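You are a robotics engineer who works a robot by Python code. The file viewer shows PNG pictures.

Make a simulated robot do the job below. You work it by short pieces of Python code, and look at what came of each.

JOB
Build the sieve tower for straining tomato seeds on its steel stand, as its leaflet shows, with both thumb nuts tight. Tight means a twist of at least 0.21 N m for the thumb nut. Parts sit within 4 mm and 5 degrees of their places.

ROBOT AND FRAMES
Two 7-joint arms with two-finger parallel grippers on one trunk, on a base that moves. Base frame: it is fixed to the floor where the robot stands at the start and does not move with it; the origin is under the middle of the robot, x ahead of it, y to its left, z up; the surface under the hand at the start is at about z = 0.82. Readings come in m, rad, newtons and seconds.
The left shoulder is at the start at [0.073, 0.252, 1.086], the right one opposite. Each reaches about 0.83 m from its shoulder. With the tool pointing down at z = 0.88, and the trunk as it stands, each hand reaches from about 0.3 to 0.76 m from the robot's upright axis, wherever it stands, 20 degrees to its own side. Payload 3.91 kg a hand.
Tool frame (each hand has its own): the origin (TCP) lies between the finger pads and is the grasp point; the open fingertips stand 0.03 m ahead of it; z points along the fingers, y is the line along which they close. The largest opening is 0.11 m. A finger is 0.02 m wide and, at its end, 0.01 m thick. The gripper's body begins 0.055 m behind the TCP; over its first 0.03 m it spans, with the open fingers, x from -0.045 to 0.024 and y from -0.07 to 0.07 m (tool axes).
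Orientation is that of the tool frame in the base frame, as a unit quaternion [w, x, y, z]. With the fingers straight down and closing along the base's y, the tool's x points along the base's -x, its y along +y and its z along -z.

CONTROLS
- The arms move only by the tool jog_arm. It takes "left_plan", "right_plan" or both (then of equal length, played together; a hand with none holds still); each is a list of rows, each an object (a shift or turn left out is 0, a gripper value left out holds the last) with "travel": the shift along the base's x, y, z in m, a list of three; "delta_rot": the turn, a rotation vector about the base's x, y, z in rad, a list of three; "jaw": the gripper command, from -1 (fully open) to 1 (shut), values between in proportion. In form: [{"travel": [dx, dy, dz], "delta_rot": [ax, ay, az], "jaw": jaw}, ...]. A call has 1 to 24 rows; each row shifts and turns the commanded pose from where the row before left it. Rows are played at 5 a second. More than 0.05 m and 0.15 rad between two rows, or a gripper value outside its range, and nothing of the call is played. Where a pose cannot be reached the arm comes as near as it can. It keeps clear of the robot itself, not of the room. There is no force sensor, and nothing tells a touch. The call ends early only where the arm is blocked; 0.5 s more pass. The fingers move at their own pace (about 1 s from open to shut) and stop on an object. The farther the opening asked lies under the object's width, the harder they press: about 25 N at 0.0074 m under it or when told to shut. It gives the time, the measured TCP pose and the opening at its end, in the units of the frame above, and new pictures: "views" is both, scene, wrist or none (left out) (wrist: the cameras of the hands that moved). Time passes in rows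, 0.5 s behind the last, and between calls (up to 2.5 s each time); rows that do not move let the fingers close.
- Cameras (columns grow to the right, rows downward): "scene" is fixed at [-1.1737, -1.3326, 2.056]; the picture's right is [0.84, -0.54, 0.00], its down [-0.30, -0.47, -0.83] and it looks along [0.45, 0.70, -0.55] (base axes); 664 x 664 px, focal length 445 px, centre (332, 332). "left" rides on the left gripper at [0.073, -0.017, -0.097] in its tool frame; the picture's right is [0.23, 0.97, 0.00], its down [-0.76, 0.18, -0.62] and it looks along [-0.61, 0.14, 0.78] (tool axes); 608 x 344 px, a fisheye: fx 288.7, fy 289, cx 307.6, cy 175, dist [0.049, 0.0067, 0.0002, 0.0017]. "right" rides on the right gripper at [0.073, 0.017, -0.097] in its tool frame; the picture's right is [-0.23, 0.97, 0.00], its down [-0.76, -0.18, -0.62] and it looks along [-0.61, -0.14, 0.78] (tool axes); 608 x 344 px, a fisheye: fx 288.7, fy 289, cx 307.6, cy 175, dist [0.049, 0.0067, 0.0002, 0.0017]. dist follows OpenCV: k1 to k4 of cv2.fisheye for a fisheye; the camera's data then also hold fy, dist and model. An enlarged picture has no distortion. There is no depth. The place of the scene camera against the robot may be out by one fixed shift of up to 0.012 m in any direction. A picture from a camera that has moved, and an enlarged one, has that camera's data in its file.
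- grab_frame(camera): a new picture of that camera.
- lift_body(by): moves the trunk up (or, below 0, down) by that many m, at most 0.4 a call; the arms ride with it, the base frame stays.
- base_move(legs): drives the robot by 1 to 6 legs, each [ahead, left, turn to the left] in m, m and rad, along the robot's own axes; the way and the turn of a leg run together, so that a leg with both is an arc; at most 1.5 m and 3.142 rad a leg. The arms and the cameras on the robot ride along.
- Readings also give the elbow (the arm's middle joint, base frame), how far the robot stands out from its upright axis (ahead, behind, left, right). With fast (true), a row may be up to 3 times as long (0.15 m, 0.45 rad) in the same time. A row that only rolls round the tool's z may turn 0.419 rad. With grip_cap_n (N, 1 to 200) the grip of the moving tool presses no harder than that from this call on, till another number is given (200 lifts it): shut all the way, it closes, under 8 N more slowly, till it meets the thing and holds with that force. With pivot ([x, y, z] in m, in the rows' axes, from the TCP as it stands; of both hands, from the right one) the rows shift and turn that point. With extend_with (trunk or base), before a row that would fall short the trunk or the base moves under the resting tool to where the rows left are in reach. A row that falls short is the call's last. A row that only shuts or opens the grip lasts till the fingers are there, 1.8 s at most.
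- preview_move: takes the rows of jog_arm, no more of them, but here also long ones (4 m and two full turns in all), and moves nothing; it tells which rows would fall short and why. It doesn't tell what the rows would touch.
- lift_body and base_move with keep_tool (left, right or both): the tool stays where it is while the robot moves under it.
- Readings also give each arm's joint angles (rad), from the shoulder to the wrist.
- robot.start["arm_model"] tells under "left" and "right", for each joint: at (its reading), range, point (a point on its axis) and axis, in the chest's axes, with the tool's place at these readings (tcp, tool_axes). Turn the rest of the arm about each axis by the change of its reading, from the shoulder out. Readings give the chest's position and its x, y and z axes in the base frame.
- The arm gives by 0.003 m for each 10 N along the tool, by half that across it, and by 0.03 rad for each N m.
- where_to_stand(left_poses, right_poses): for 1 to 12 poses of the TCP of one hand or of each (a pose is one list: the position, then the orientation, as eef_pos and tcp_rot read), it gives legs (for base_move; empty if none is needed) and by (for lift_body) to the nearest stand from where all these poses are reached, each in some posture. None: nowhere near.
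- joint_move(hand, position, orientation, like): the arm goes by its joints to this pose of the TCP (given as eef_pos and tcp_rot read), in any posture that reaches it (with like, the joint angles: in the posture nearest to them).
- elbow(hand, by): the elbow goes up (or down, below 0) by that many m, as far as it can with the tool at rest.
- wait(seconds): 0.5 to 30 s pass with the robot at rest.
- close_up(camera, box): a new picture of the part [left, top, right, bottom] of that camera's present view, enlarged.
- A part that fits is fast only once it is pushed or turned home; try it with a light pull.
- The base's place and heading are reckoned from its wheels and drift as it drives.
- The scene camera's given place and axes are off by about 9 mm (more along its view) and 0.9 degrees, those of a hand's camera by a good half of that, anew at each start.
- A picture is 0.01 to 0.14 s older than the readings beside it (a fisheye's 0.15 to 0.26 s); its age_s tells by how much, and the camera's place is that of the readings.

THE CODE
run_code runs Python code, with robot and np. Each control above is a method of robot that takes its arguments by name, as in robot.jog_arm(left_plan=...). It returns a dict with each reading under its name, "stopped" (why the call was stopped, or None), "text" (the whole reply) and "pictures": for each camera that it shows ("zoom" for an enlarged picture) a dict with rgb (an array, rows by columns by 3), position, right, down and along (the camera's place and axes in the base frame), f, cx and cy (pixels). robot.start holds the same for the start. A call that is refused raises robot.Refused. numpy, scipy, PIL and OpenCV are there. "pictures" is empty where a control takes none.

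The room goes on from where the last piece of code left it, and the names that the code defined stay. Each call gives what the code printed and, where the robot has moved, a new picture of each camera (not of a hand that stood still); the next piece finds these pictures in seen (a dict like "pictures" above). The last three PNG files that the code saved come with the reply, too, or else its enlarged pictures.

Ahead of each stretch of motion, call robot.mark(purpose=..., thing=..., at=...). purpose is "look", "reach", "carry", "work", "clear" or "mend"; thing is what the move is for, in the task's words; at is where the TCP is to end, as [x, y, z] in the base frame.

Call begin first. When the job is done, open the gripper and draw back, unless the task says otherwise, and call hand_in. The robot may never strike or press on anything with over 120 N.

Request:
begin()

```text
The code runs in /workdir/runs/start0.
t: 0.0
left_eef_pos: [0.4312, -0.0101, 1.153]
left_tcp_rot: [0.0, -0.001, 1.0, 0.0]
left_grip_width: 0.11
left_joint angles: [2.503, 0.136, -1.269, 1.482, -1.187, 1.936, -1.663]
left_elbow: [0.3752, 0.2686, 1.2231]
right_eef_pos: [0.3426, -0.4632, 1.1054]
right_tcp_rot: [-0.001, 0.001, 1.0, 0.0]
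right_grip_width: 0.1099
right_joint angles: [0.873, 1.958, 0.068, 1.983, 2.087, -1.784, 0.415]
right_elbow: [0.0591, -0.5605, 1.2163]
trunk travel left (down, up): [-0.35, 0.164]
robot x, y, heading: [0.0014, -0.0019, 0.003]
stands out: [0.481, 0.306, 0.337, 0.635]
chest position: [0.0561, -0.0, 1.0961]
chest axes: [[0.8595, 0.0, -0.5112], [0.0, 1.0, 0.0], [0.5112, 0.0, 0.8595]]
at 0 s; pictures: scene, right, left
```

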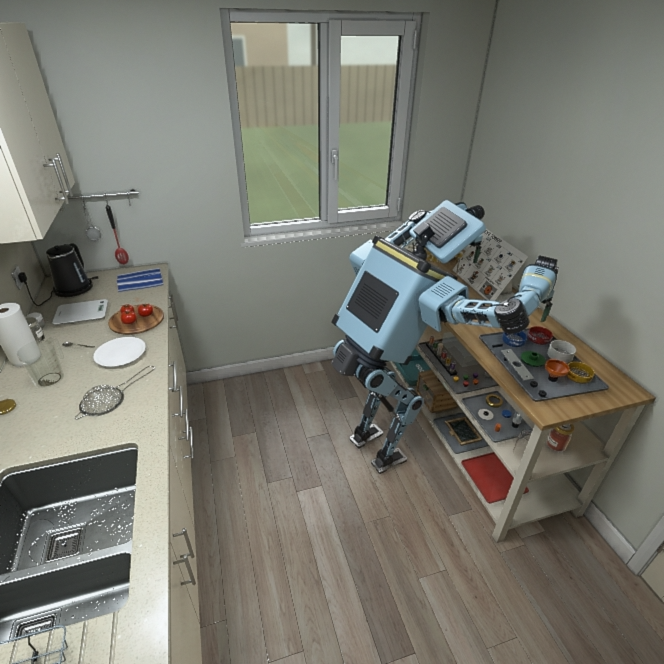

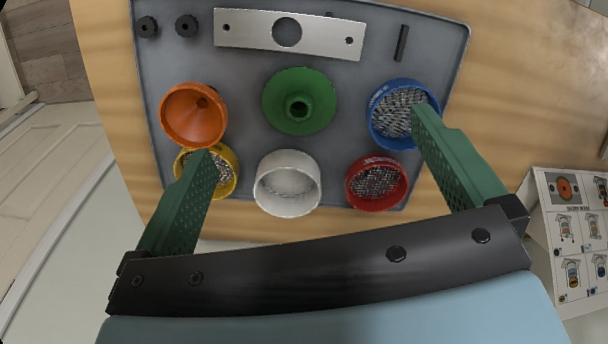

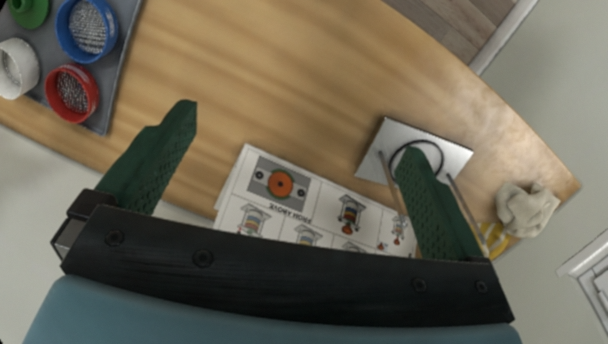

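```python
import numpy as np, json
from PIL import Image
print(robot.start.keys())
for k,v in robot.start.items():
    if k not in('pictures','text'): print(k,v)
for c,p in robot.start['pictures'].items():
    print(c,{k:v for k,v in p.items() if k!='rgb'})
r=robot.close_up(camera='scene',box=[430,210,550,330])
print(r['text'])
r2=robot.close_up(camera='scene',box=[480,305,620,425])
```

```text
dict_keys(['stopped', 'text', 't', 'left_eef_pos', 'left_tcp_rot', 'left_grip_width', 'left_joint angles', 'left_elbow', 'right_eef_pos', 'right_tcp_rot', 'right_grip_width', 'right_joint angles', 'right_elbow', 'trunk travel left (down, up)', 'robot x, y, heading', 'stands out', 'chest position', 'chest axes', 'pictures', 'arm_model'])
stopped None
t 0.0
left_eef_pos [0.4312, -0.0101, 1.153]
left_tcp_rot [0.0, -0.001, 1.0, 0.0]
left_grip_width 0.11
left_joint angles [2.503, 0.136, -1.269, 1.482, -1.187, 1.936, -1.663]
left_elbow [0.3752, 0.2686, 1.2231]
right_eef_pos [0.3426, -0.4632, 1.1054]
right_tcp_rot [-0.001, 0.001, 1.0, 0.0]
right_grip_width 0.1099
right_joint angles [0.873, 1.958, 0.068, 1.983, 2.087, -1.784, 0.415]
right_elbow [0.0591, -0.5605, 1.2163]
trunk travel left (down, up) [-0.35, 0.164]
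robot x, y, heading [0.0014, -0.0019, 0.003]
stands out [0.481, 0.306, 0.337, 0.635]
chest position [0.0561, -0.0, 1.0961]
chest axes [[0.8595, 0.0, -0.5112], [0.0, 1.0, 0.0], [0.5112, 0.0, 0.8595]]
arm_model {'left': {'at': [2.50193, 0.13666, -1.26973, 1.48161, -1.18647, 1.93487, -1.66365], 'range': [[-1.15192, 2.96706], [-0.40143, 2.56563], [-2.56563, 2.56563], [0.03491, 2.51327], [-2.86234, 2.86234], [-2.00713, 2.00713], [-3.00197, 3.00197]], 'point': [[0.02, 0.182, 0.0], [0.02, 0.252, 0.0], [0.079, 0.2656, 0.0794], [0.212, 0.2689, 0.273], [0.2196, 0.1841, 0.3305], [0.1972, -0.0102, 0.4038], [0.2253, -0.0102, 0.3565]], 'axis': [[0.0, -1.0, 0.0], [-0.8023, 0.0, 0.5969], [-0.5913, -0.1362, -0.7949], [0.7903, -0.2938, -0.5376], [0.1071, 0.9302, -0.351], [0.8555, 0.0937, 0.5092], [-0.5115, 0.0002, 0.8593]], 'slides': [False, False, False, False, False, False, False], 'tcp': [0.2944, -0.0103, 0.2405], 'tool_axes': [[-0.8593, -0.0009, -0.5115], [-0.0007, 1.0, -0.0006], [0.5115, -0.0002, -0.8593]]}, 'right': {'at': [0.87214, 1.95896, 0.06807, 1.98217, 2.08759, -1.7846, 0.41626], 'range': [[-1.15192, 2.96706], [-0.40143, 2.56563], [-2.56563, 2.56563], [0.03491, 2.51327], [-2.86234, 2.86234], [-2.00713, 2.00713], [-3.00197, 3.00197]], 'point': [[0.02, -0.182, 0.0], [0.02, -0.252, 0.0], [-0.0089, -0.3444, 0.0243], [-0.0586, -0.5593, 0.1051], [0.0054, -0.5457, 0.1844], [0.1432, -0.4635, 0.3181], [0.1713, -0.4634, 0.2708]], 'axis': [[0.0, -1.0, 0.0], [-0.6431, 0.0, -0.7658], [-0.2898, -0.9256, 0.2434], [-0.7509, 0.3775, 0.5418], [0.6598, 0.3938, 0.64], [0.3465, -0.9152, 0.2059], [0.5117, 0.0005, -0.8592]], 'slides': [False, False, False, False, False, False, False], 'tcp': [0.2404, -0.4634, 0.1548], 'tool_axes': [[-0.8592, 0.0014, -0.5117], [0.001, 1.0, 0.0011], [0.5117, 0.0005,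 -0.8592]]}}
scene {'position': array([-1.1737, -1.3326,  2.056 ]), 'right': array([ 0.8424, -0.5389,  0.    ]), 'down': array([-0.2984, -0.4664, -0.8327]), 'along': array([ 0.4488,  0.7015, -0.5537]), 'f': 444.6, 'cx': 332.0, 'cy': 332.0, 'age_s': 0.049}
right {'position': array([ 0.2686, -0.4483,  1.2026]), 'right': array([ 2.282e-01,  9.736e-01, -4.000e-04]), 'down': array([ 0.7605, -0.1781,  0.6246]), 'along': array([ 0.608 , -0.1428, -0.781 ]), 'f': 288.7, 'cx': 307.6, 'cy': 175.0, 'fy': 289.0, 'dist': array([0.049 , 0.0067, 0.0002, 0.0017]), 'model': 'fisheye', 'age_s': 0.194}
left {'position': array([ 0.3593, -0.0272,  1.2501]), 'right': array([-0.2284,  0.9735, -0.0012]), 'down': array([0.7608, 0.1792, 0.6237]), 'along': array([ 0.6074,  0.1415, -0.7816]), 'f': 288.7, 'cx': 307.6, 'cy': 175.0, 'fy': 289.0, 'dist': array([0.049 , 0.0067, 0.0002, 0.0017]), 'model': 'fisheye', 'age_s': 0.208}
5.53 times; it has an f, cx and cy of its own
at 0 s; pictures: 002_zoom.png, 003_zoom.png
```

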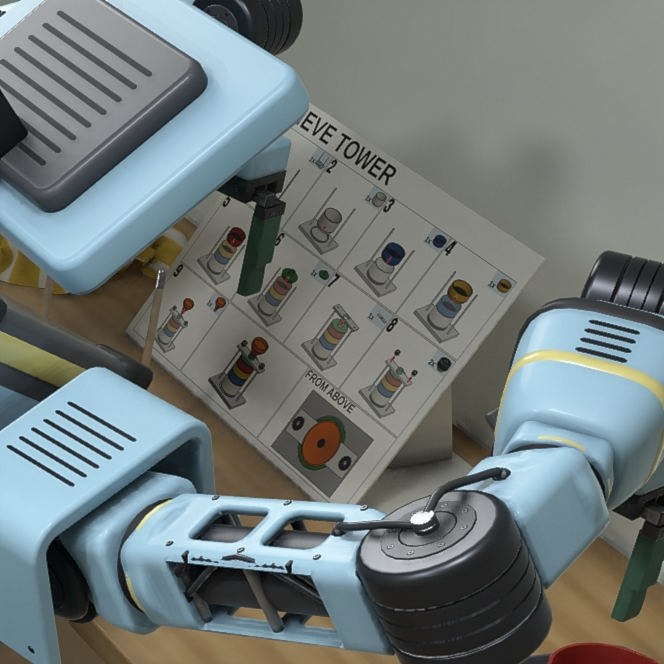

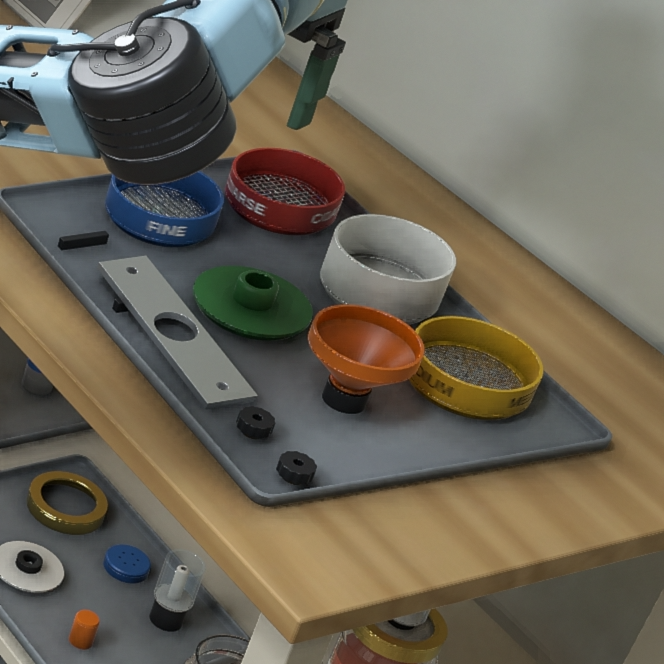

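```python
a=robot.close_up(camera='scene',box=[448,222,530,304])
Image.fromarray(a['pictures']['zoom']['rgb']).resize((1328,1328),Image.LANCZOS).save('leaf1.png')
b=robot.close_up(camera='left',box=[205,130,425,270])
Image.fromarray(b['pictures']['zoom']['rgb'][::-1,::-1]).resize((1216,int(1216*b['pictures']['zoom']['rgb'].shape[0]/b['pictures']['zoom']['rgb'].shape[1])),Image.LANCZOS).save('leaf2.png')
c=robot.close_up(camera='right',box=[510,155,608,300])
print(c['pictures']['zoom']['rgb'].shape)
Image.fromarray(c['pictures']['zoom']['rgb'][::-1,::-1]).save('leaf3.png')
```

```text
(608, 608, 3)
at 0 s; pictures: leaf1.png, leaf2.png, leaf3.png
```

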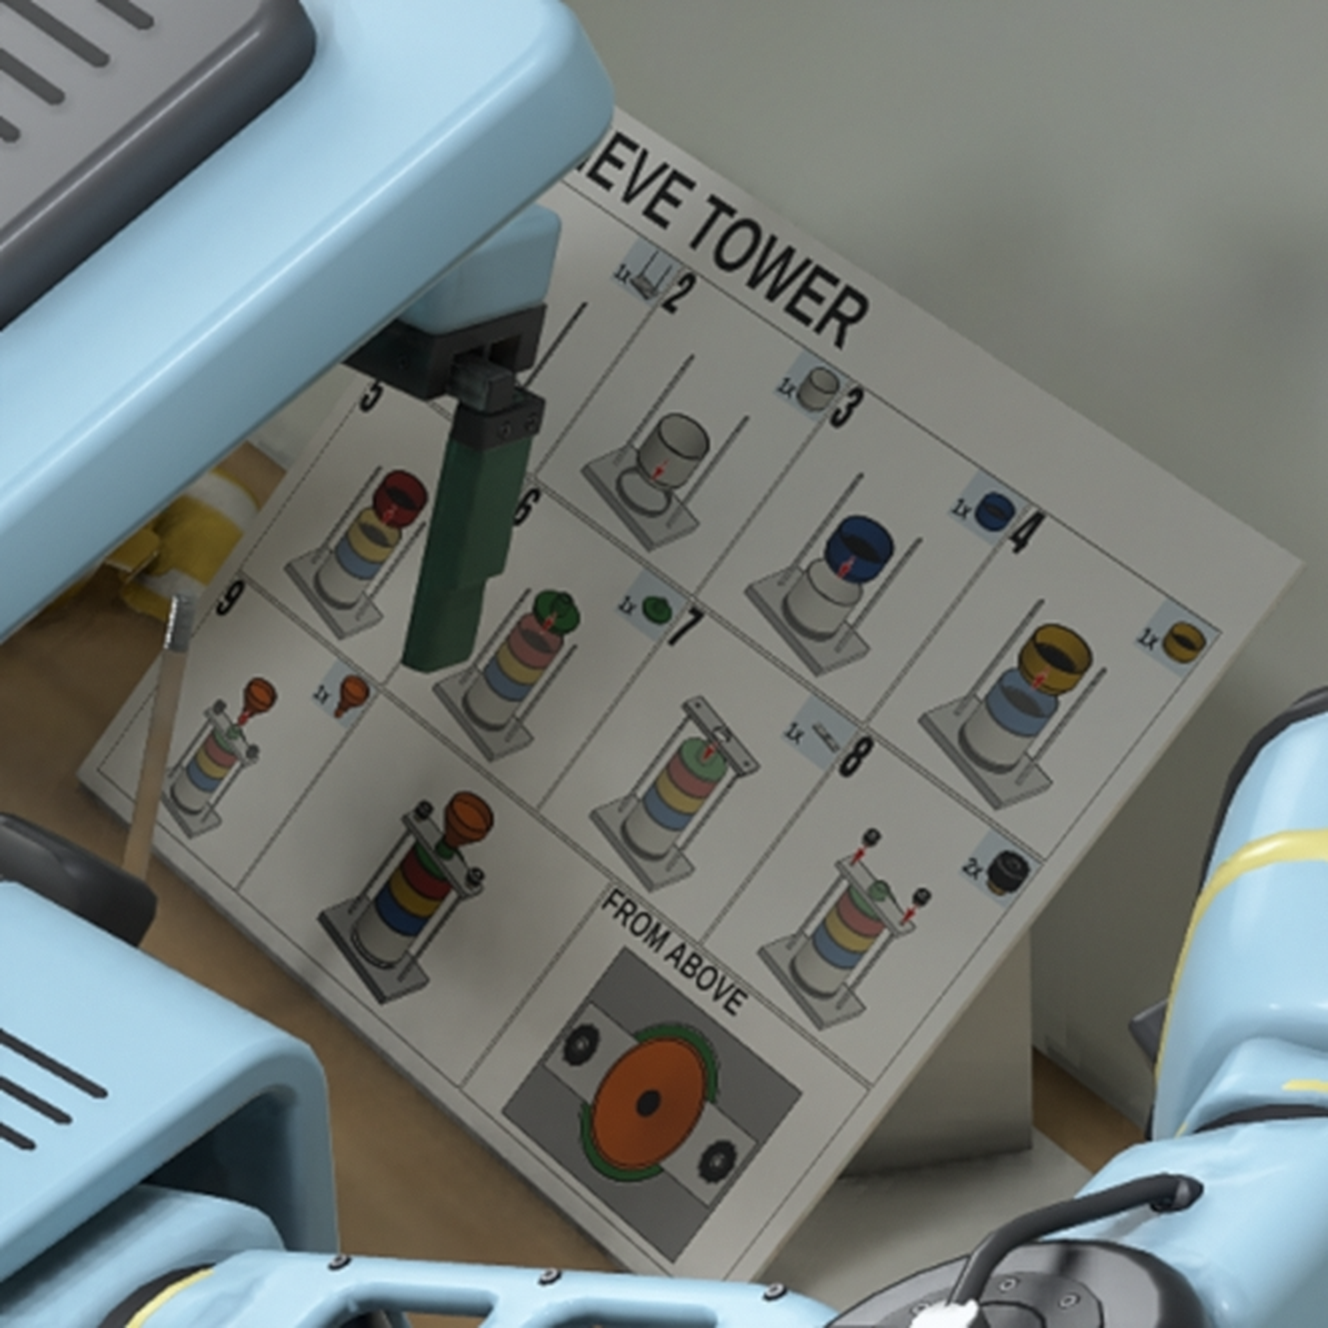

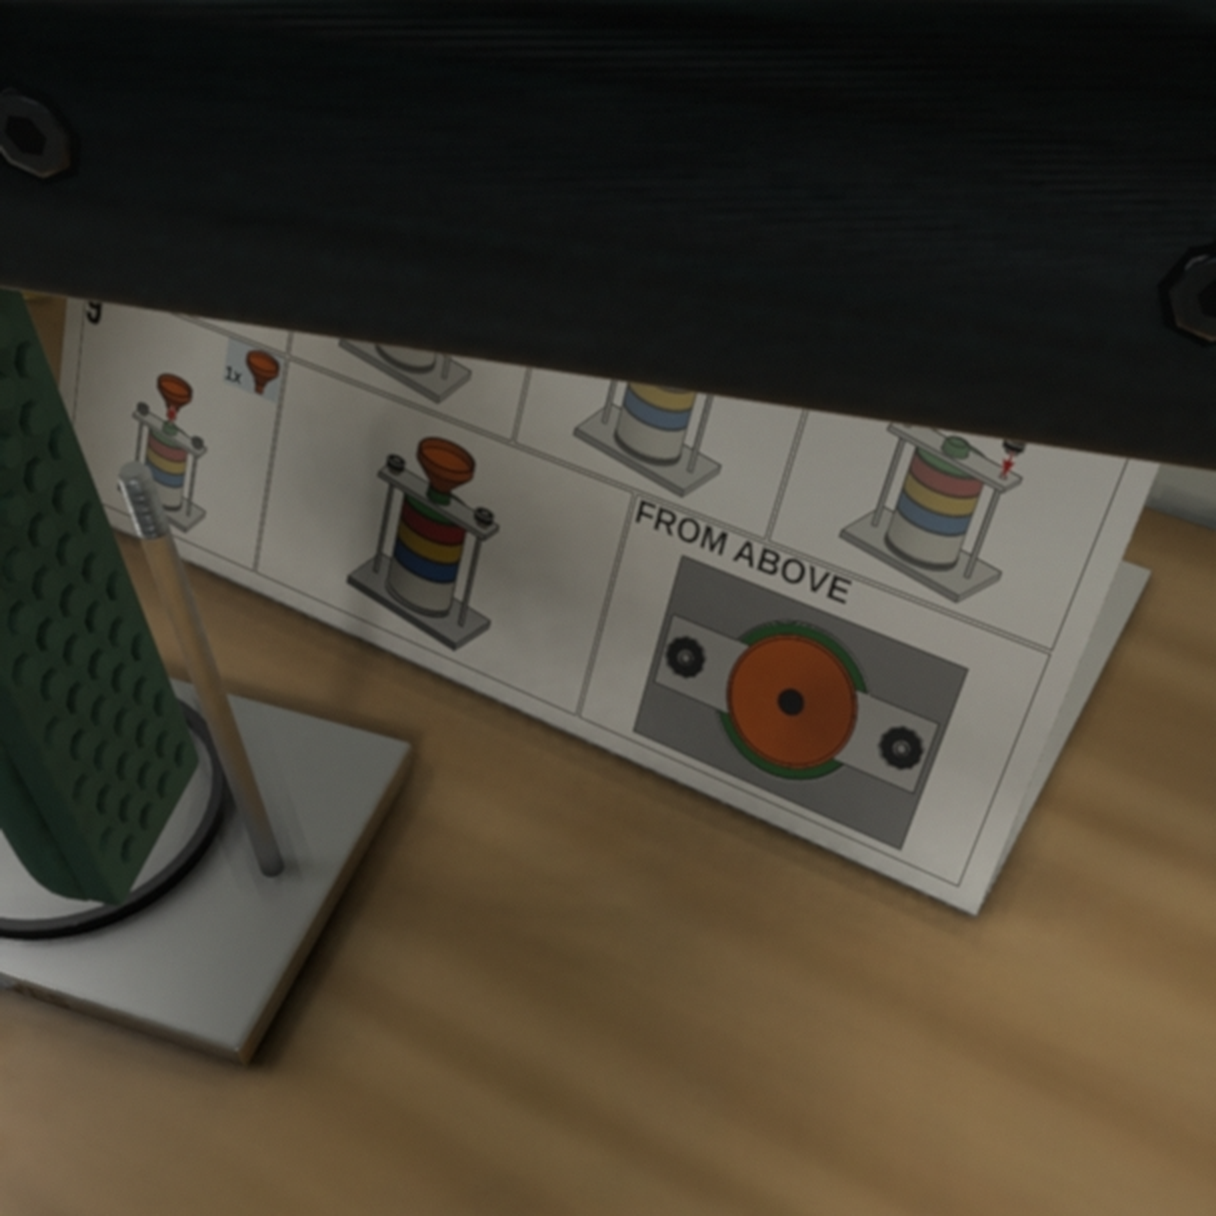

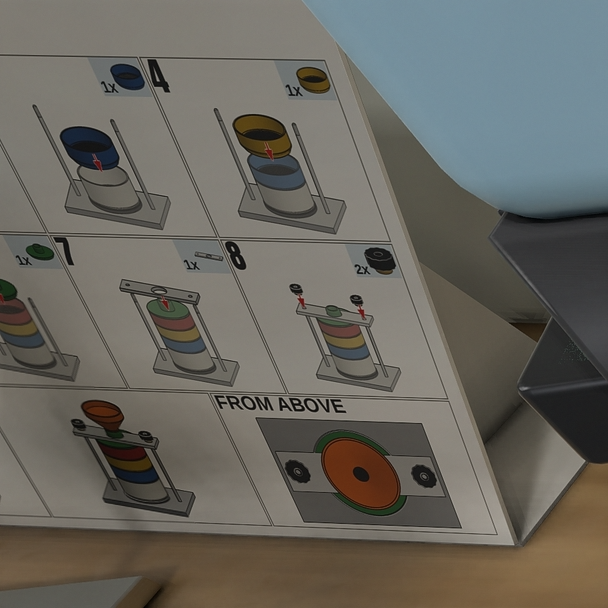

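```python
import pickle, cv2
Z={}
def zoom(cam,box,name=None,save=True,scale=1):
    r=robot.close_up(camera=cam,box=[int(round(x)) for x in box])
    p=r['pictures']['zoom']
    if name:
        Z[name]=p
        if save:
            im=Image.fromarray(p['rgb'])
            if scale!=1: im=im.resize((int(im.width*scale),int(im.height*scale)),Image.LANCZOS)
            im.save(name+'.png')
    return p
S0=robot.start['pictures']
p=zoom('right',[120,0,290,130],'r0a',scale=2)
p=zoom('right',[260,0,440,160],'r0b',scale=2)
p=zoom('left',[345,95,505,255],'l0a',scale=2)
for n in Z: print(n,{k:v for k,v in Z[n].items() if k!='rgb'},Z[n]['rgb'].shape)
```

```text
r0a {'position': array([ 0.2686, -0.4483,  1.2026]), 'right': array([ 2.282e-01,  9.736e-01, -4.000e-04]), 'down': array([ 0.7605, -0.1781,  0.6246]), 'along': array([ 0.608 , -0.1428, -0.781 ]), 'f': 781.7, 'cx': 656.0, 'cy': 670.8, 'age_s': 0.194} (608, 608, 3)
r0b {'position': array([ 0.2686, -0.4483,  1.2026]), 'right': array([ 2.282e-01,  9.736e-01, -4.000e-04]), 'down': array([ 0.7605, -0.1781,  0.6246]), 'along': array([ 0.608 , -0.1428, -0.781 ]), 'f': 827.3, 'cx': 153.6, 'cy': 625.4, 'age_s': 0.194} (608, 608, 3)
l0a {'position': array([ 0.3593, -0.0272,  1.2501]), 'right': array([-0.2284,  0.9735, -0.0012]), 'down': array([0.7608, 0.1792, 0.6237]), 'along': array([ 0.6074,  0.1415, -0.7816]), 'f': 894.1, 'cx': -116.4, 'cy': 303.8, 'age_s': 0.208} (608, 608, 3)
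at 0 s; pictures: r0a.png, r0b.png, l0a.png
```

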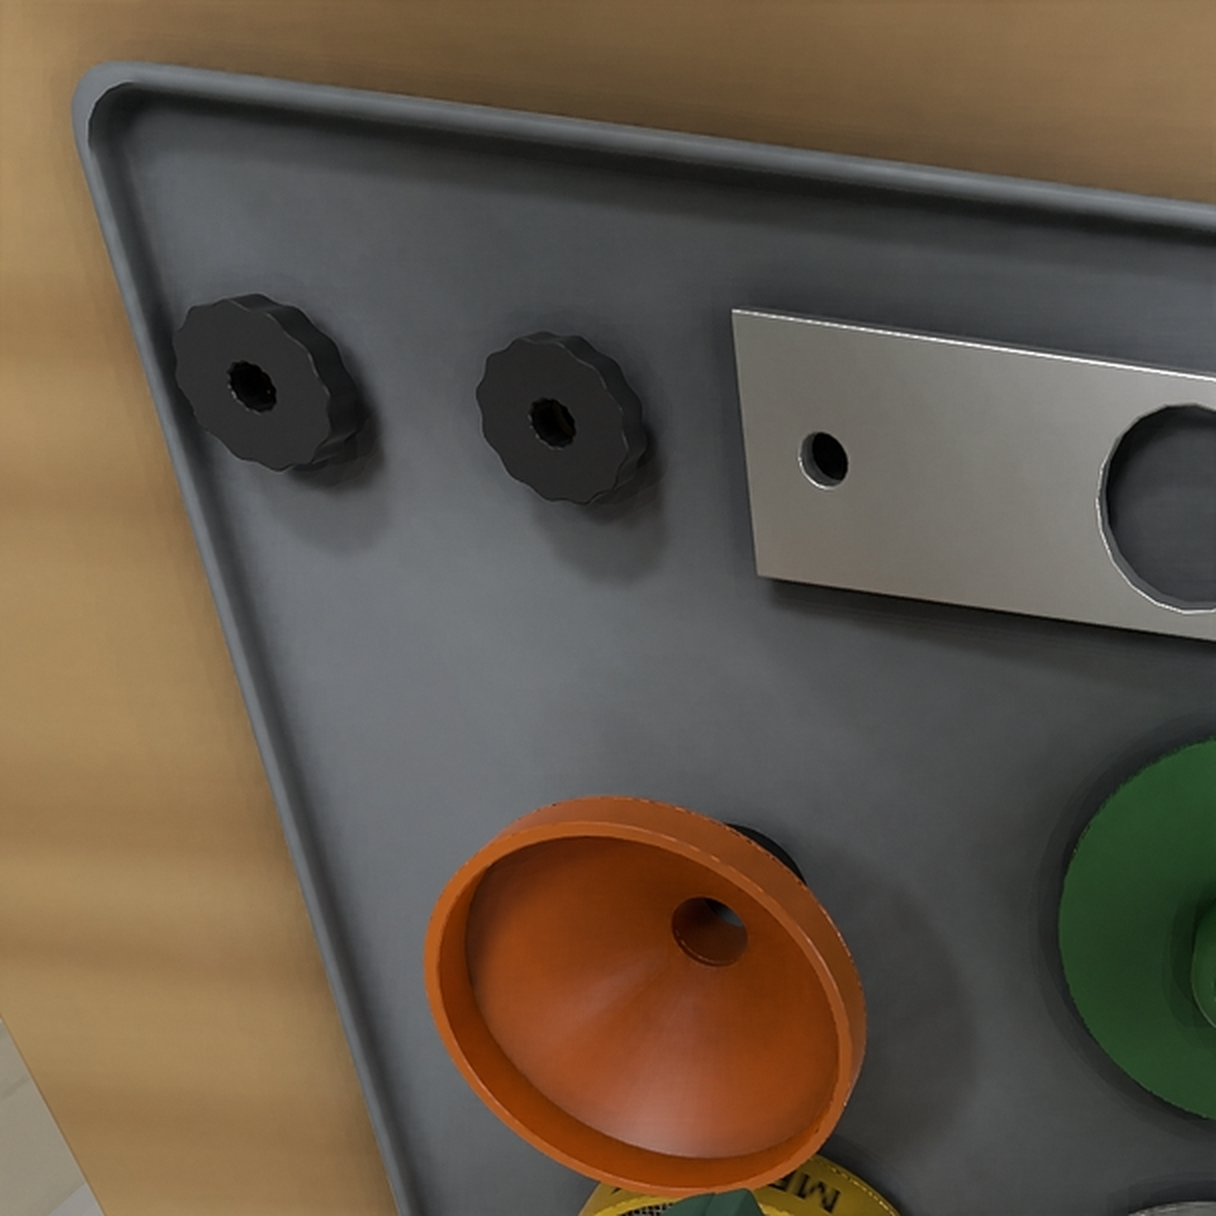

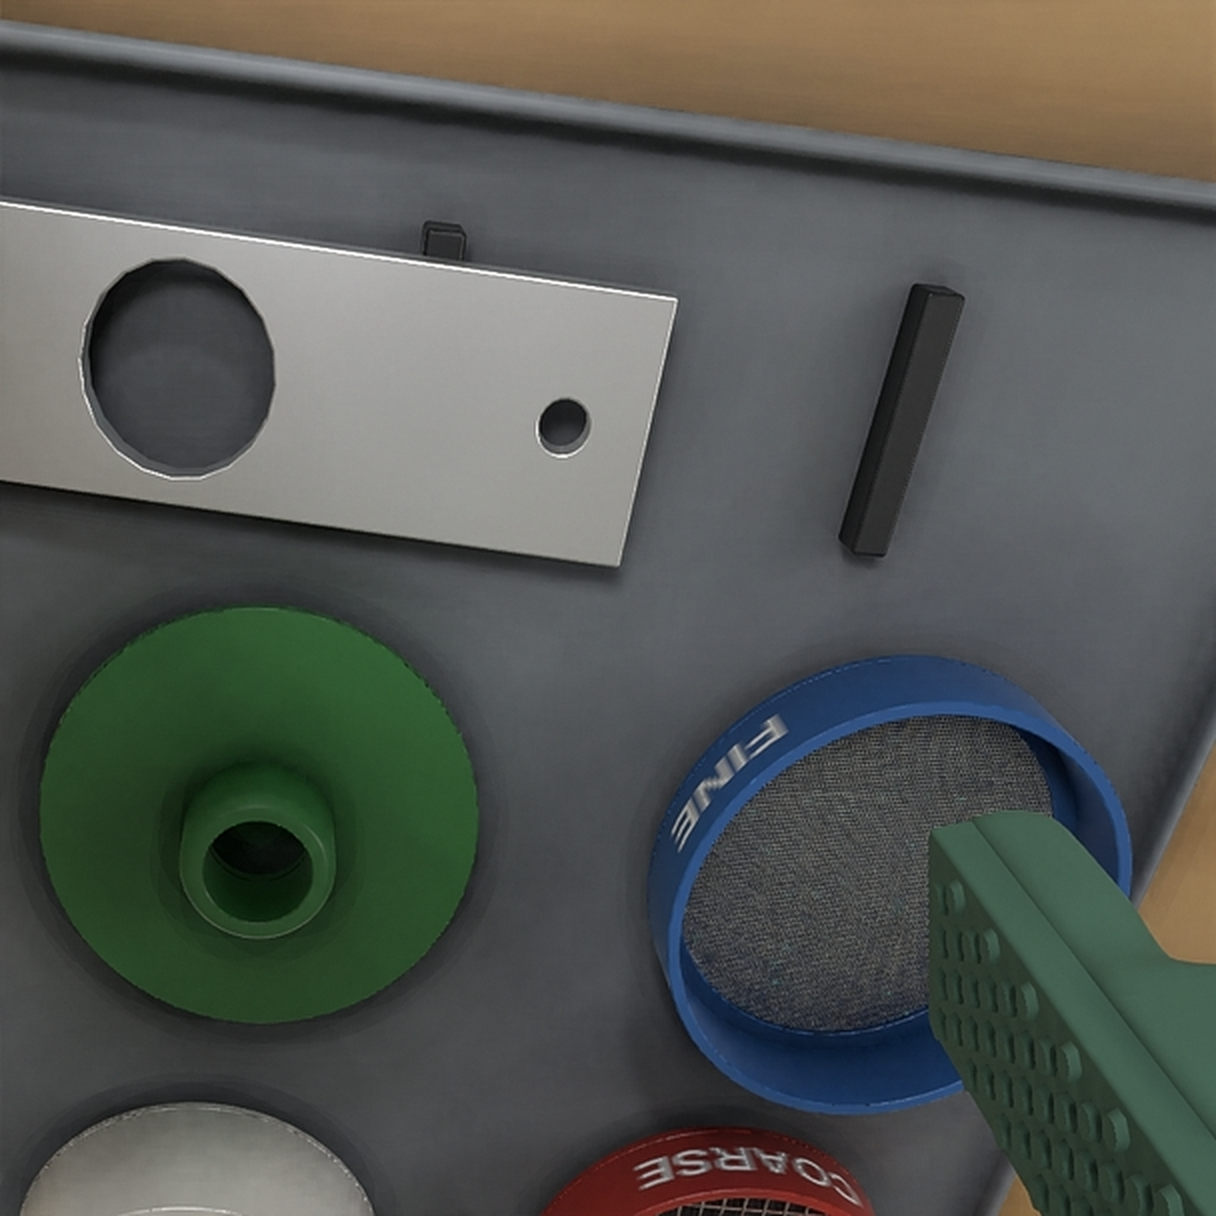

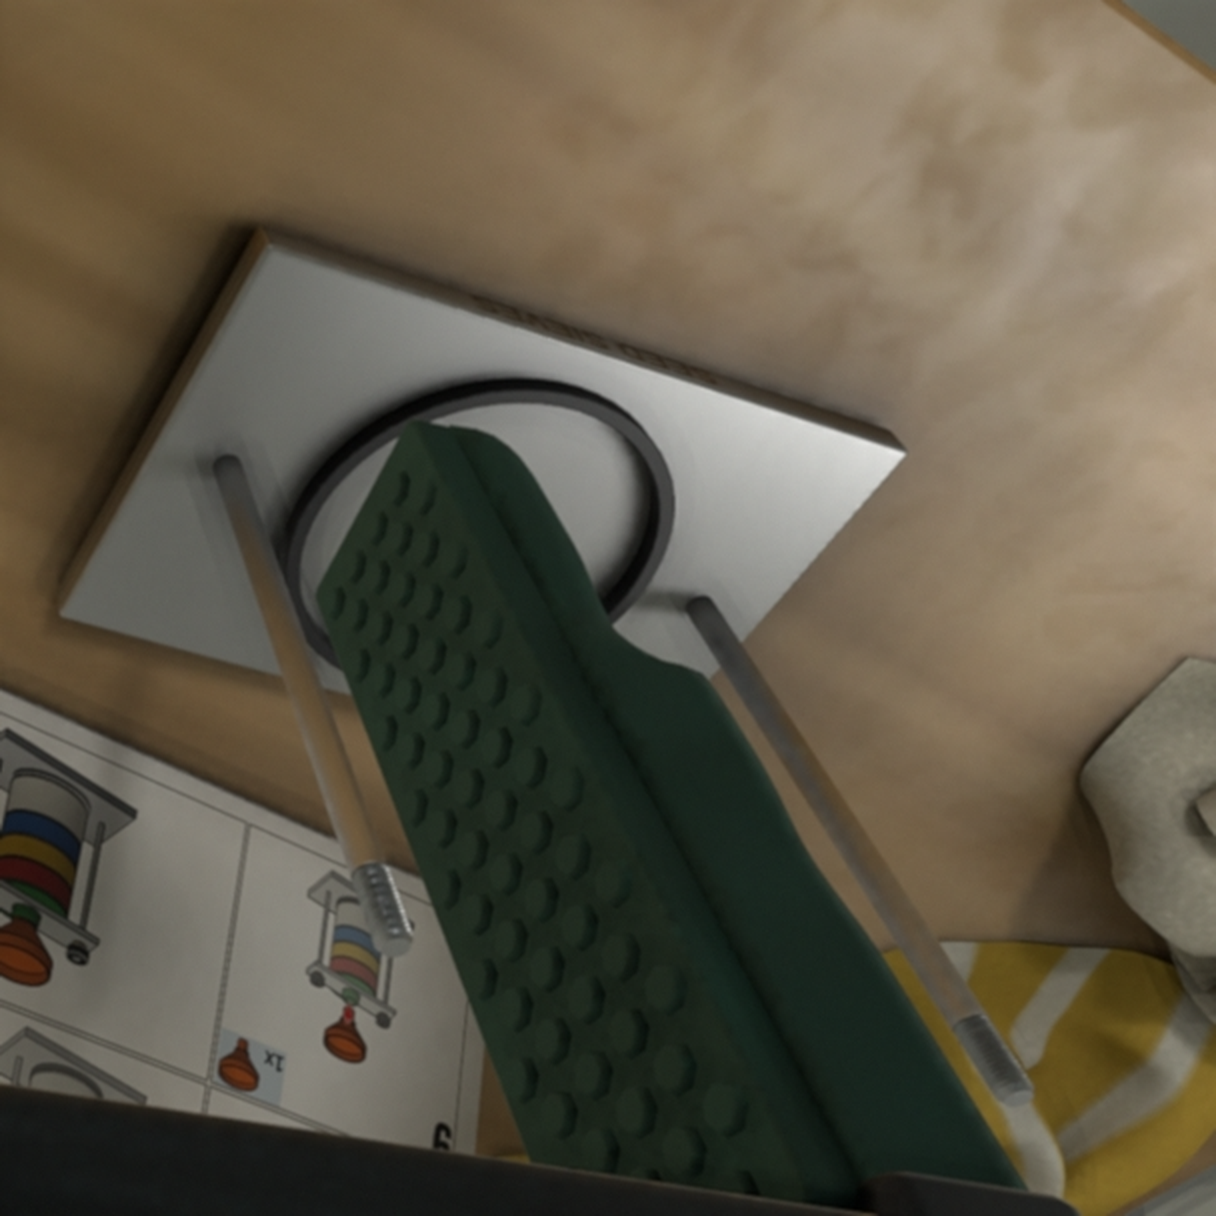

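```python
def ray(p,u,v):
    if p.get('model')=='fisheye':
        K=np.array([[p['f'],0,p['cx']],[0,p['fy'],p['cy']],[0,0,1]])
        x,y=cv2.fisheye.undistortPoints(np.array([[[u,v]]],float),K,np.array(p['dist']))[0,0]
    else:
        x=(u-p['cx'])/p['f']; y=(v-p['cy'])/p['f']
    d=p['right']*x+p['down']*y+p['along']
    return np.array(p['position']),d/np.linalg.norm(d)
def onz(p,u,v,z):
    o,d=ray(p,u,v); return o+d*(z-o[2])/d[2]
def proj(p,P):
    P=np.atleast_2d(P)-p['position']
    c=np.stack([P@p['right'],P@p['down'],P@p['along']],1)
    if p.get('model')=='fisheye':
        r=np.hypot(c[:,0],c[:,1]); th=np.arctan2(r,c[:,2]); k=p['dist']
        td=th*(1+k[0]*th**2+k[1]*th**4+k[2]*th**6+k[3]*th**8)
        return np.stack([p['cx']+p['f']*td*c[:,0]/r,p['cy']+p['fy']*td*c[:,1]/r],1)
    return np.stack([p['cx']+p['f']*c[:,0]/c[:,2],p['cy']+p['f']*c[:,1]/c[:,2]],1)
def tri(*rays):
    A=np.zeros((3,3));b=np.zeros(3)
    for o,d in rays:
        M=np.eye(3)-np.outer(d,d);A+=M;b+=M@o
    X=np.linalg.solve(A,b)
    return X,[float(np.linalg.norm((np.eye(3)-np.outer(d,d))@(X-o))) for o,d in rays]
np.set_printoptions(precision=4,suppress=True,linewidth=150)
p=zoom('right',[235,120,425,230],'r0c',scale=2)
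p=zoom('scene',[490,325,560,395],'s0a',scale=2)
p=zoom('scene',[530,335,605,410],'s0b',scale=2)
```

```text
at 0 s; pictures: r0c.png, s0a.png, s0b.png
```

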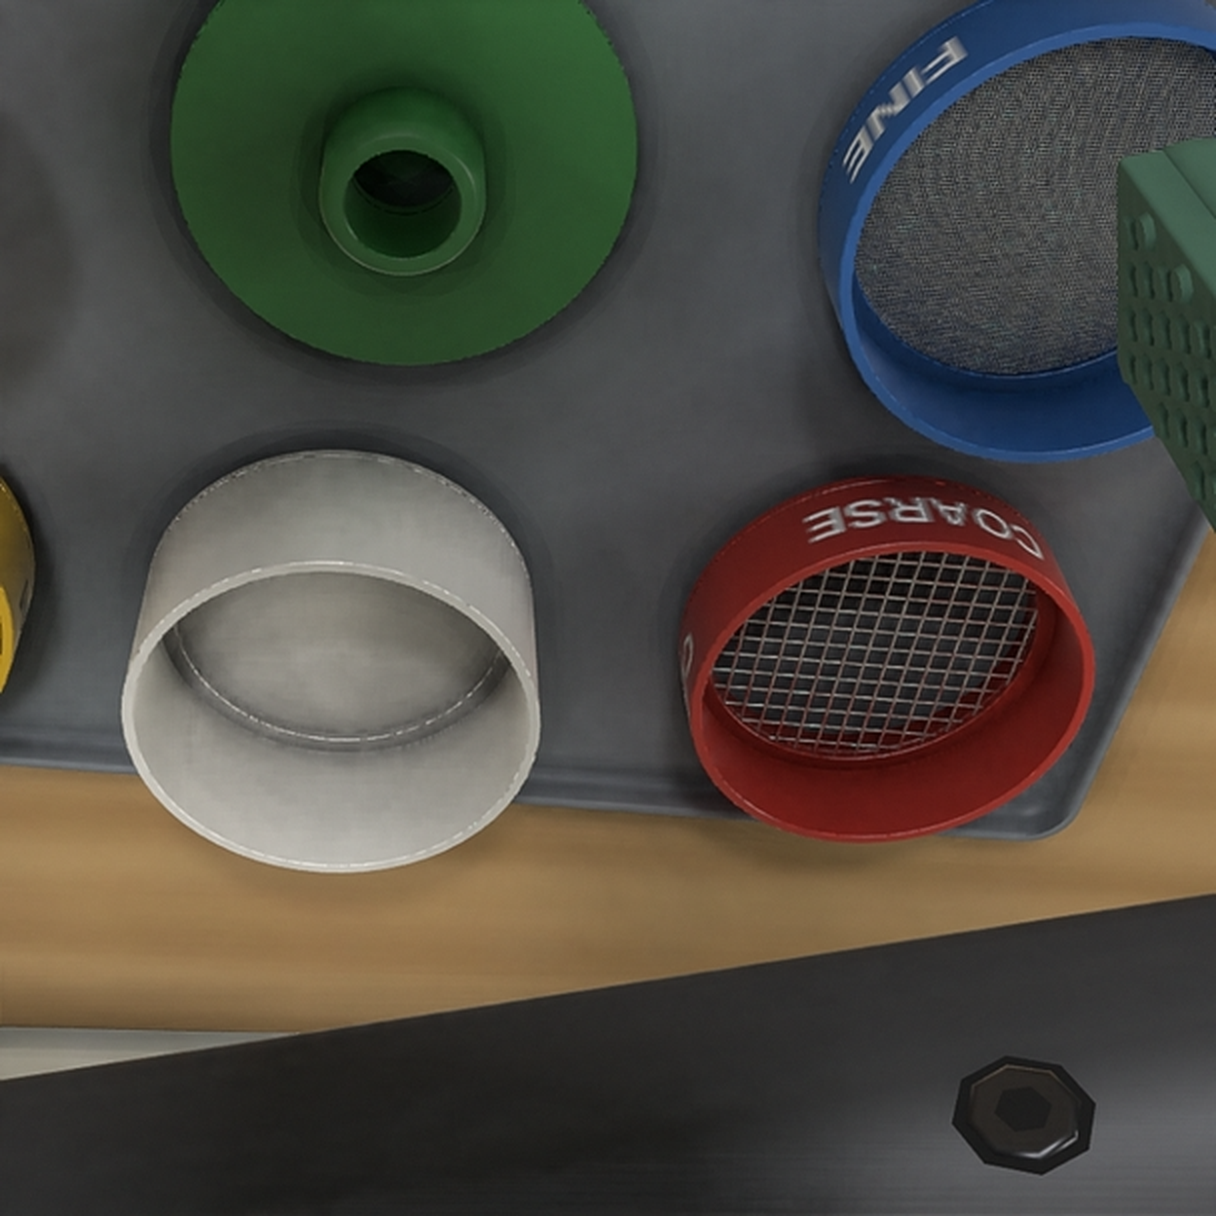

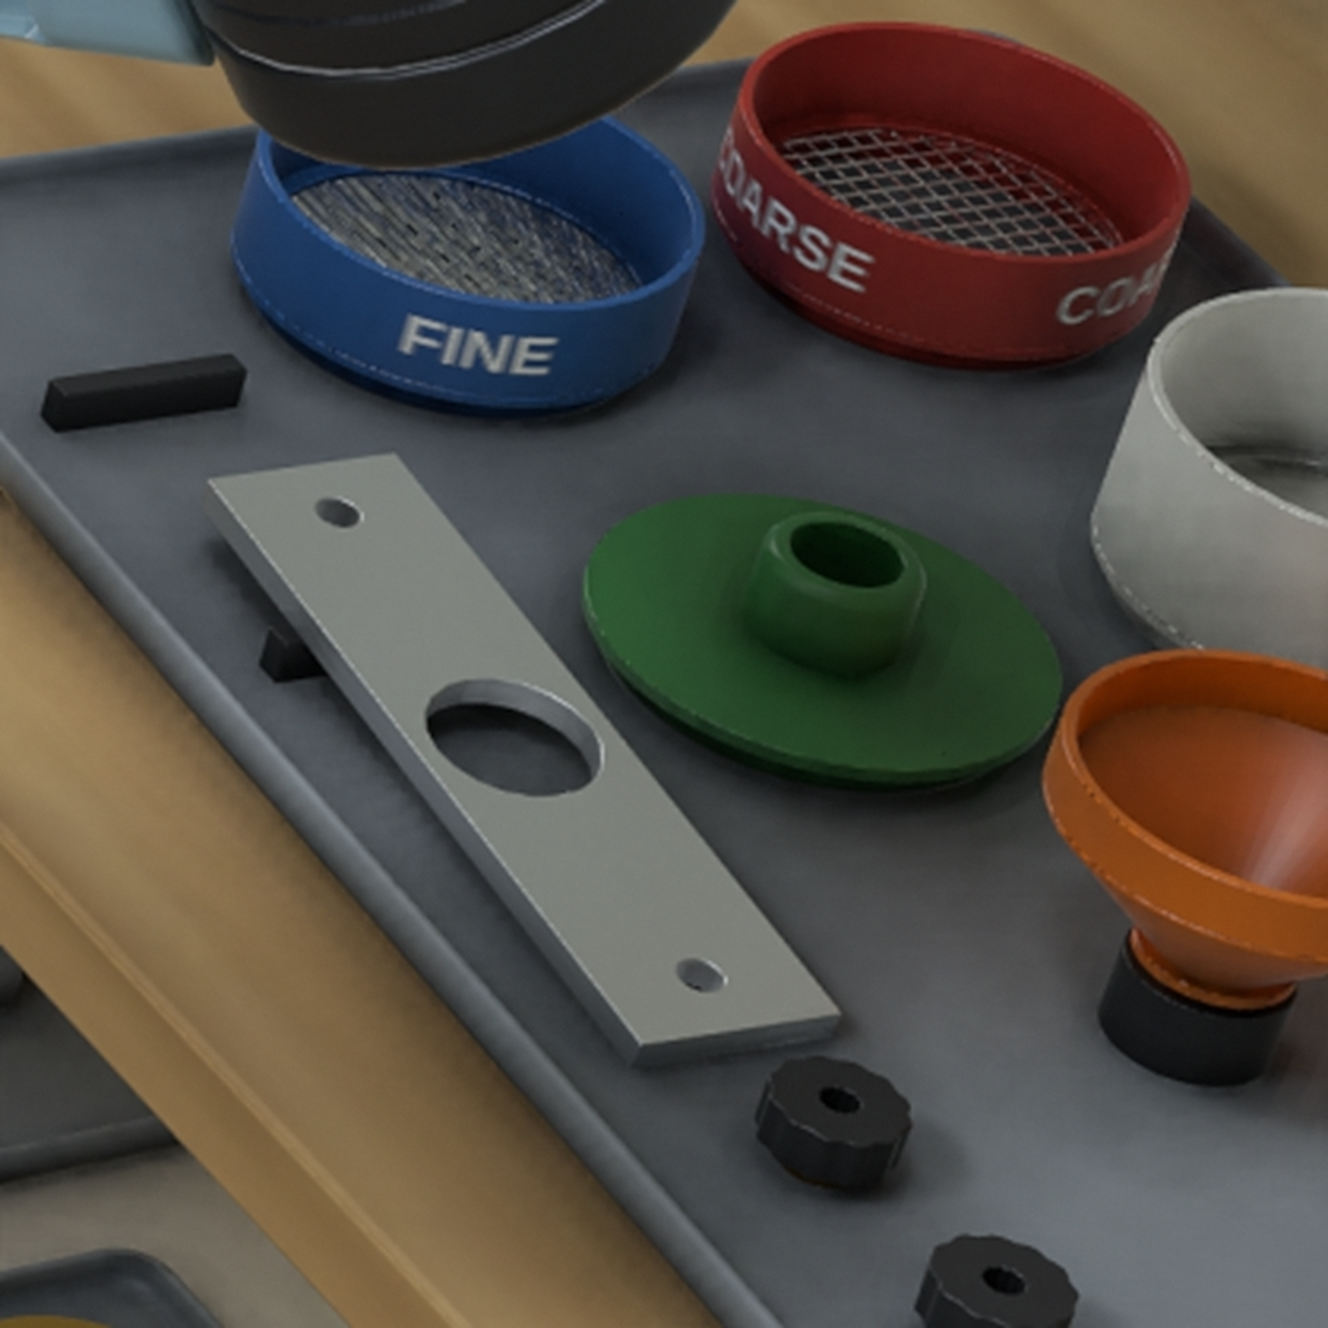

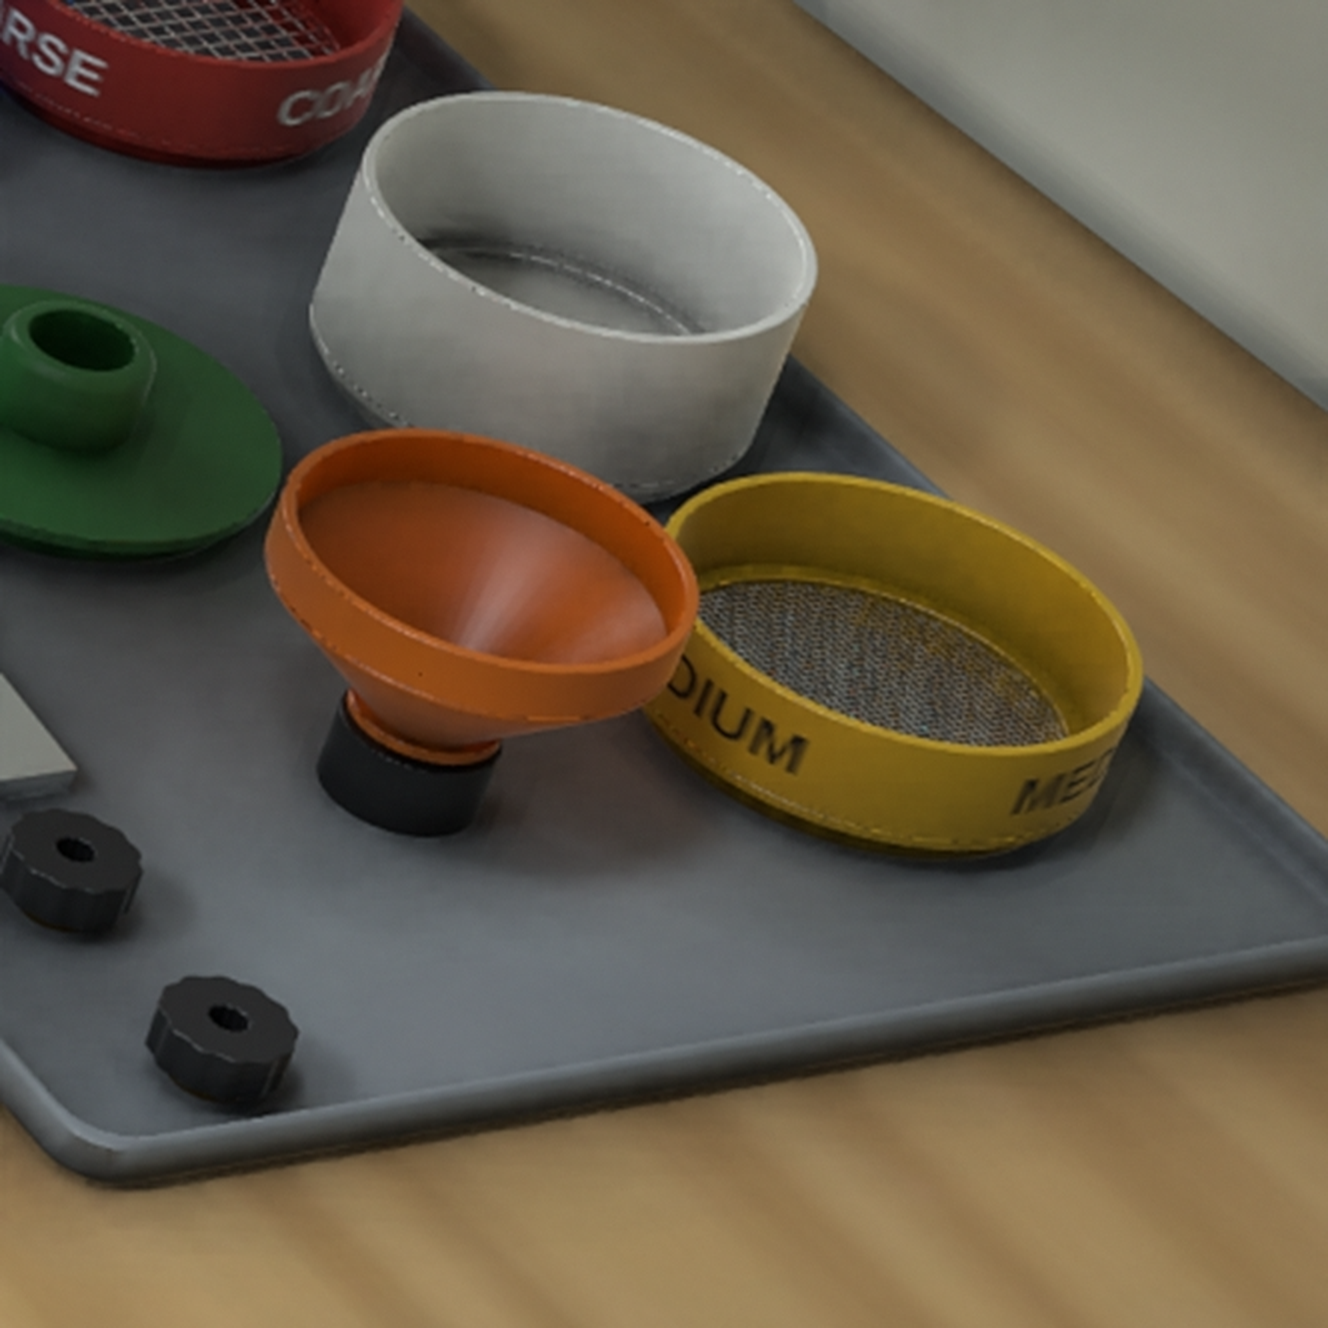

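```python
def R(n,U,V,s=2): return ray(Z[n],(U+.5)/s-.5,(V+.5)/s-.5)
def ONZ(n,U,V,z,s=2): return onz(Z[n],(U+.5)/s-.5,(V+.5)/s-.5,z)
pairs={'bar c1':(('r0b',678,298),('s0a',207,481)),'bar c2':(('r0b',620,567),('s0a',396,453)),
'bar c3':(('r0a',733,310),('s0a',638,1046)),'bar c4':(('r0a',757,575),('s0a',840,1014)),
'h+':(('r0b',564,427),('s0a',339,512)),'h-':(('r0a',823,460),('s0a',702,975)),'hc':(('r0b',178,369),('s0a',516,737)),
'n1':(('r0a',551,423),('s0a',839,1099)),'n2':(('r0a',252,386),('s0a',1003,1280)),'lid':(('r0b',257,871),('s0a',846,554)),
'pan':(('r0c',331,716),('s0b',589,218)),'red':(('r0c',893,691),('s0a',964,141)),'fun':(('r0a',640,1010),('s0b',489,551)),
'batten':(('r0b',940,290),('s0a',55,385))}
for k,(a,b) in pairs.items():
    print(k,*tri(R(*a),R(*b)))
for U,V in[(270,247),(906,453),(60,612),(228,465),(700,605)]:
    print(ONZ('l0a',U,V,0.832))
```

```text
bar c1 [ 0.325  -0.3943  0.8934] [0.006750898383884266, 0.006750898383884159]
bar c2 [ 0.3648 -0.4115  0.8981] [0.0039523797058541085, 0.003952379705854129]
bar c3 [ 0.2736 -0.557   0.8621] [0.0018321159554041055, 0.0018321159554041502]
bar c4 [ 0.3167 -0.5736  0.8635] [0.00020993849895401524, 0.00020993849895380162]
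h+ [ 0.3407 -0.417   0.8935] [0.004749017033323227, 0.004749017033323123]
h- [ 0.3    -0.5508  0.8662] [0.000705063462243804, 0.0007050634622440462]
hc [ 0.3209 -0.4827  0.8795] [0.001983626778350086, 0.001983626778349914]
n1 [ 0.283  -0.5965  0.8707] [7.585499557215966e-05, 7.585499557221425e-05]
n2 [ 0.2658 -0.6498  0.8665] [0.0009636594505194982, 0.0009636594505194293]
lid [ 0.409  -0.4927  0.902 ] [0.002235588094697691, 0.002235588094697613]
pan [ 0.5263 -0.54    0.9163] [0.009679812328580915, 0.00967981232858122]
red [ 0.5348 -0.4188  0.9264] [0.0077199519443721595, 0.007719951944372075]
fun [ 0.3799 -0.6129  0.925 ] [0.0064722020989801884, 0.006472202098980131]
batten [ 0.3343 -0.347   0.8865] [0.010166043814096817, 0.010166043814097038]
[0.5387 0.1472 0.832 ]
[0.5572 0.3455 0.832 ]
[0.6656 0.1341 0.832 ]
[0.6044 0.1627 0.832 ]
[0.6192 0.3191 0.832 ]
at 0 s; pictures: none, as the robot has not moved
```

```python
def ortho(p,z,xr,yr,res=0.001):
    xs=np.arange(xr[1],xr[0],-res); ys=np.arange(yr[1],yr[0],-res)
    X,Y=np.meshgrid(xs,ys,indexing='ij')
    P=np.stack([X.ravel(),Y.ravel(),np.full(X.size,z)],1)
    uv=proj(p,P).reshape(X.shape+(2,)).astype(np.float32)
    im=cv2.remap(np.ascontiguousarray(p['rgb']),uv[...,0],uv[...,1],cv2.INTER_CUBIC)
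    return im
def grid(im,xr,yr,res,step=0.05):
    im=im.copy()
    for x in np.arange(np.ceil(xr[0]/step)*step,xr[1],step):
        r=int(round((xr[1]-x)/res)); cv2.line(im,(0,r),(12,r),(255,255,0),1); cv2.putText(im,'%.2f'%x,(14,r+4),0,0.4,(255,255,0))
        for y in np.arange(np.ceil(yr[0]/step)*step,yr[1],step):
            c=int(round((yr[1]-y)/res)); cv2.drawMarker(im,(c,r),(0,255,255),0,5)
    for y in np.arange(np.ceil(yr[0]/step)*step,yr[1],step):
        c=int(round((yr[1]-y)/res)); cv2.putText(im,'%.2f'%y,(c-15,12),0,0.35,(255,255,0))
    return im
xr=(0.1,0.9);yr=(-0.9,0.6)
for c in ['right','left','scene']:
    Image.fromarray(grid(ortho(S0[c],0.825,xr,yr),xr,yr,0.001,0.1)).save('o_%s.png'%c)
```

```text
at 0 s; pictures: o_right.png, o_left.png, o_scene.png
```

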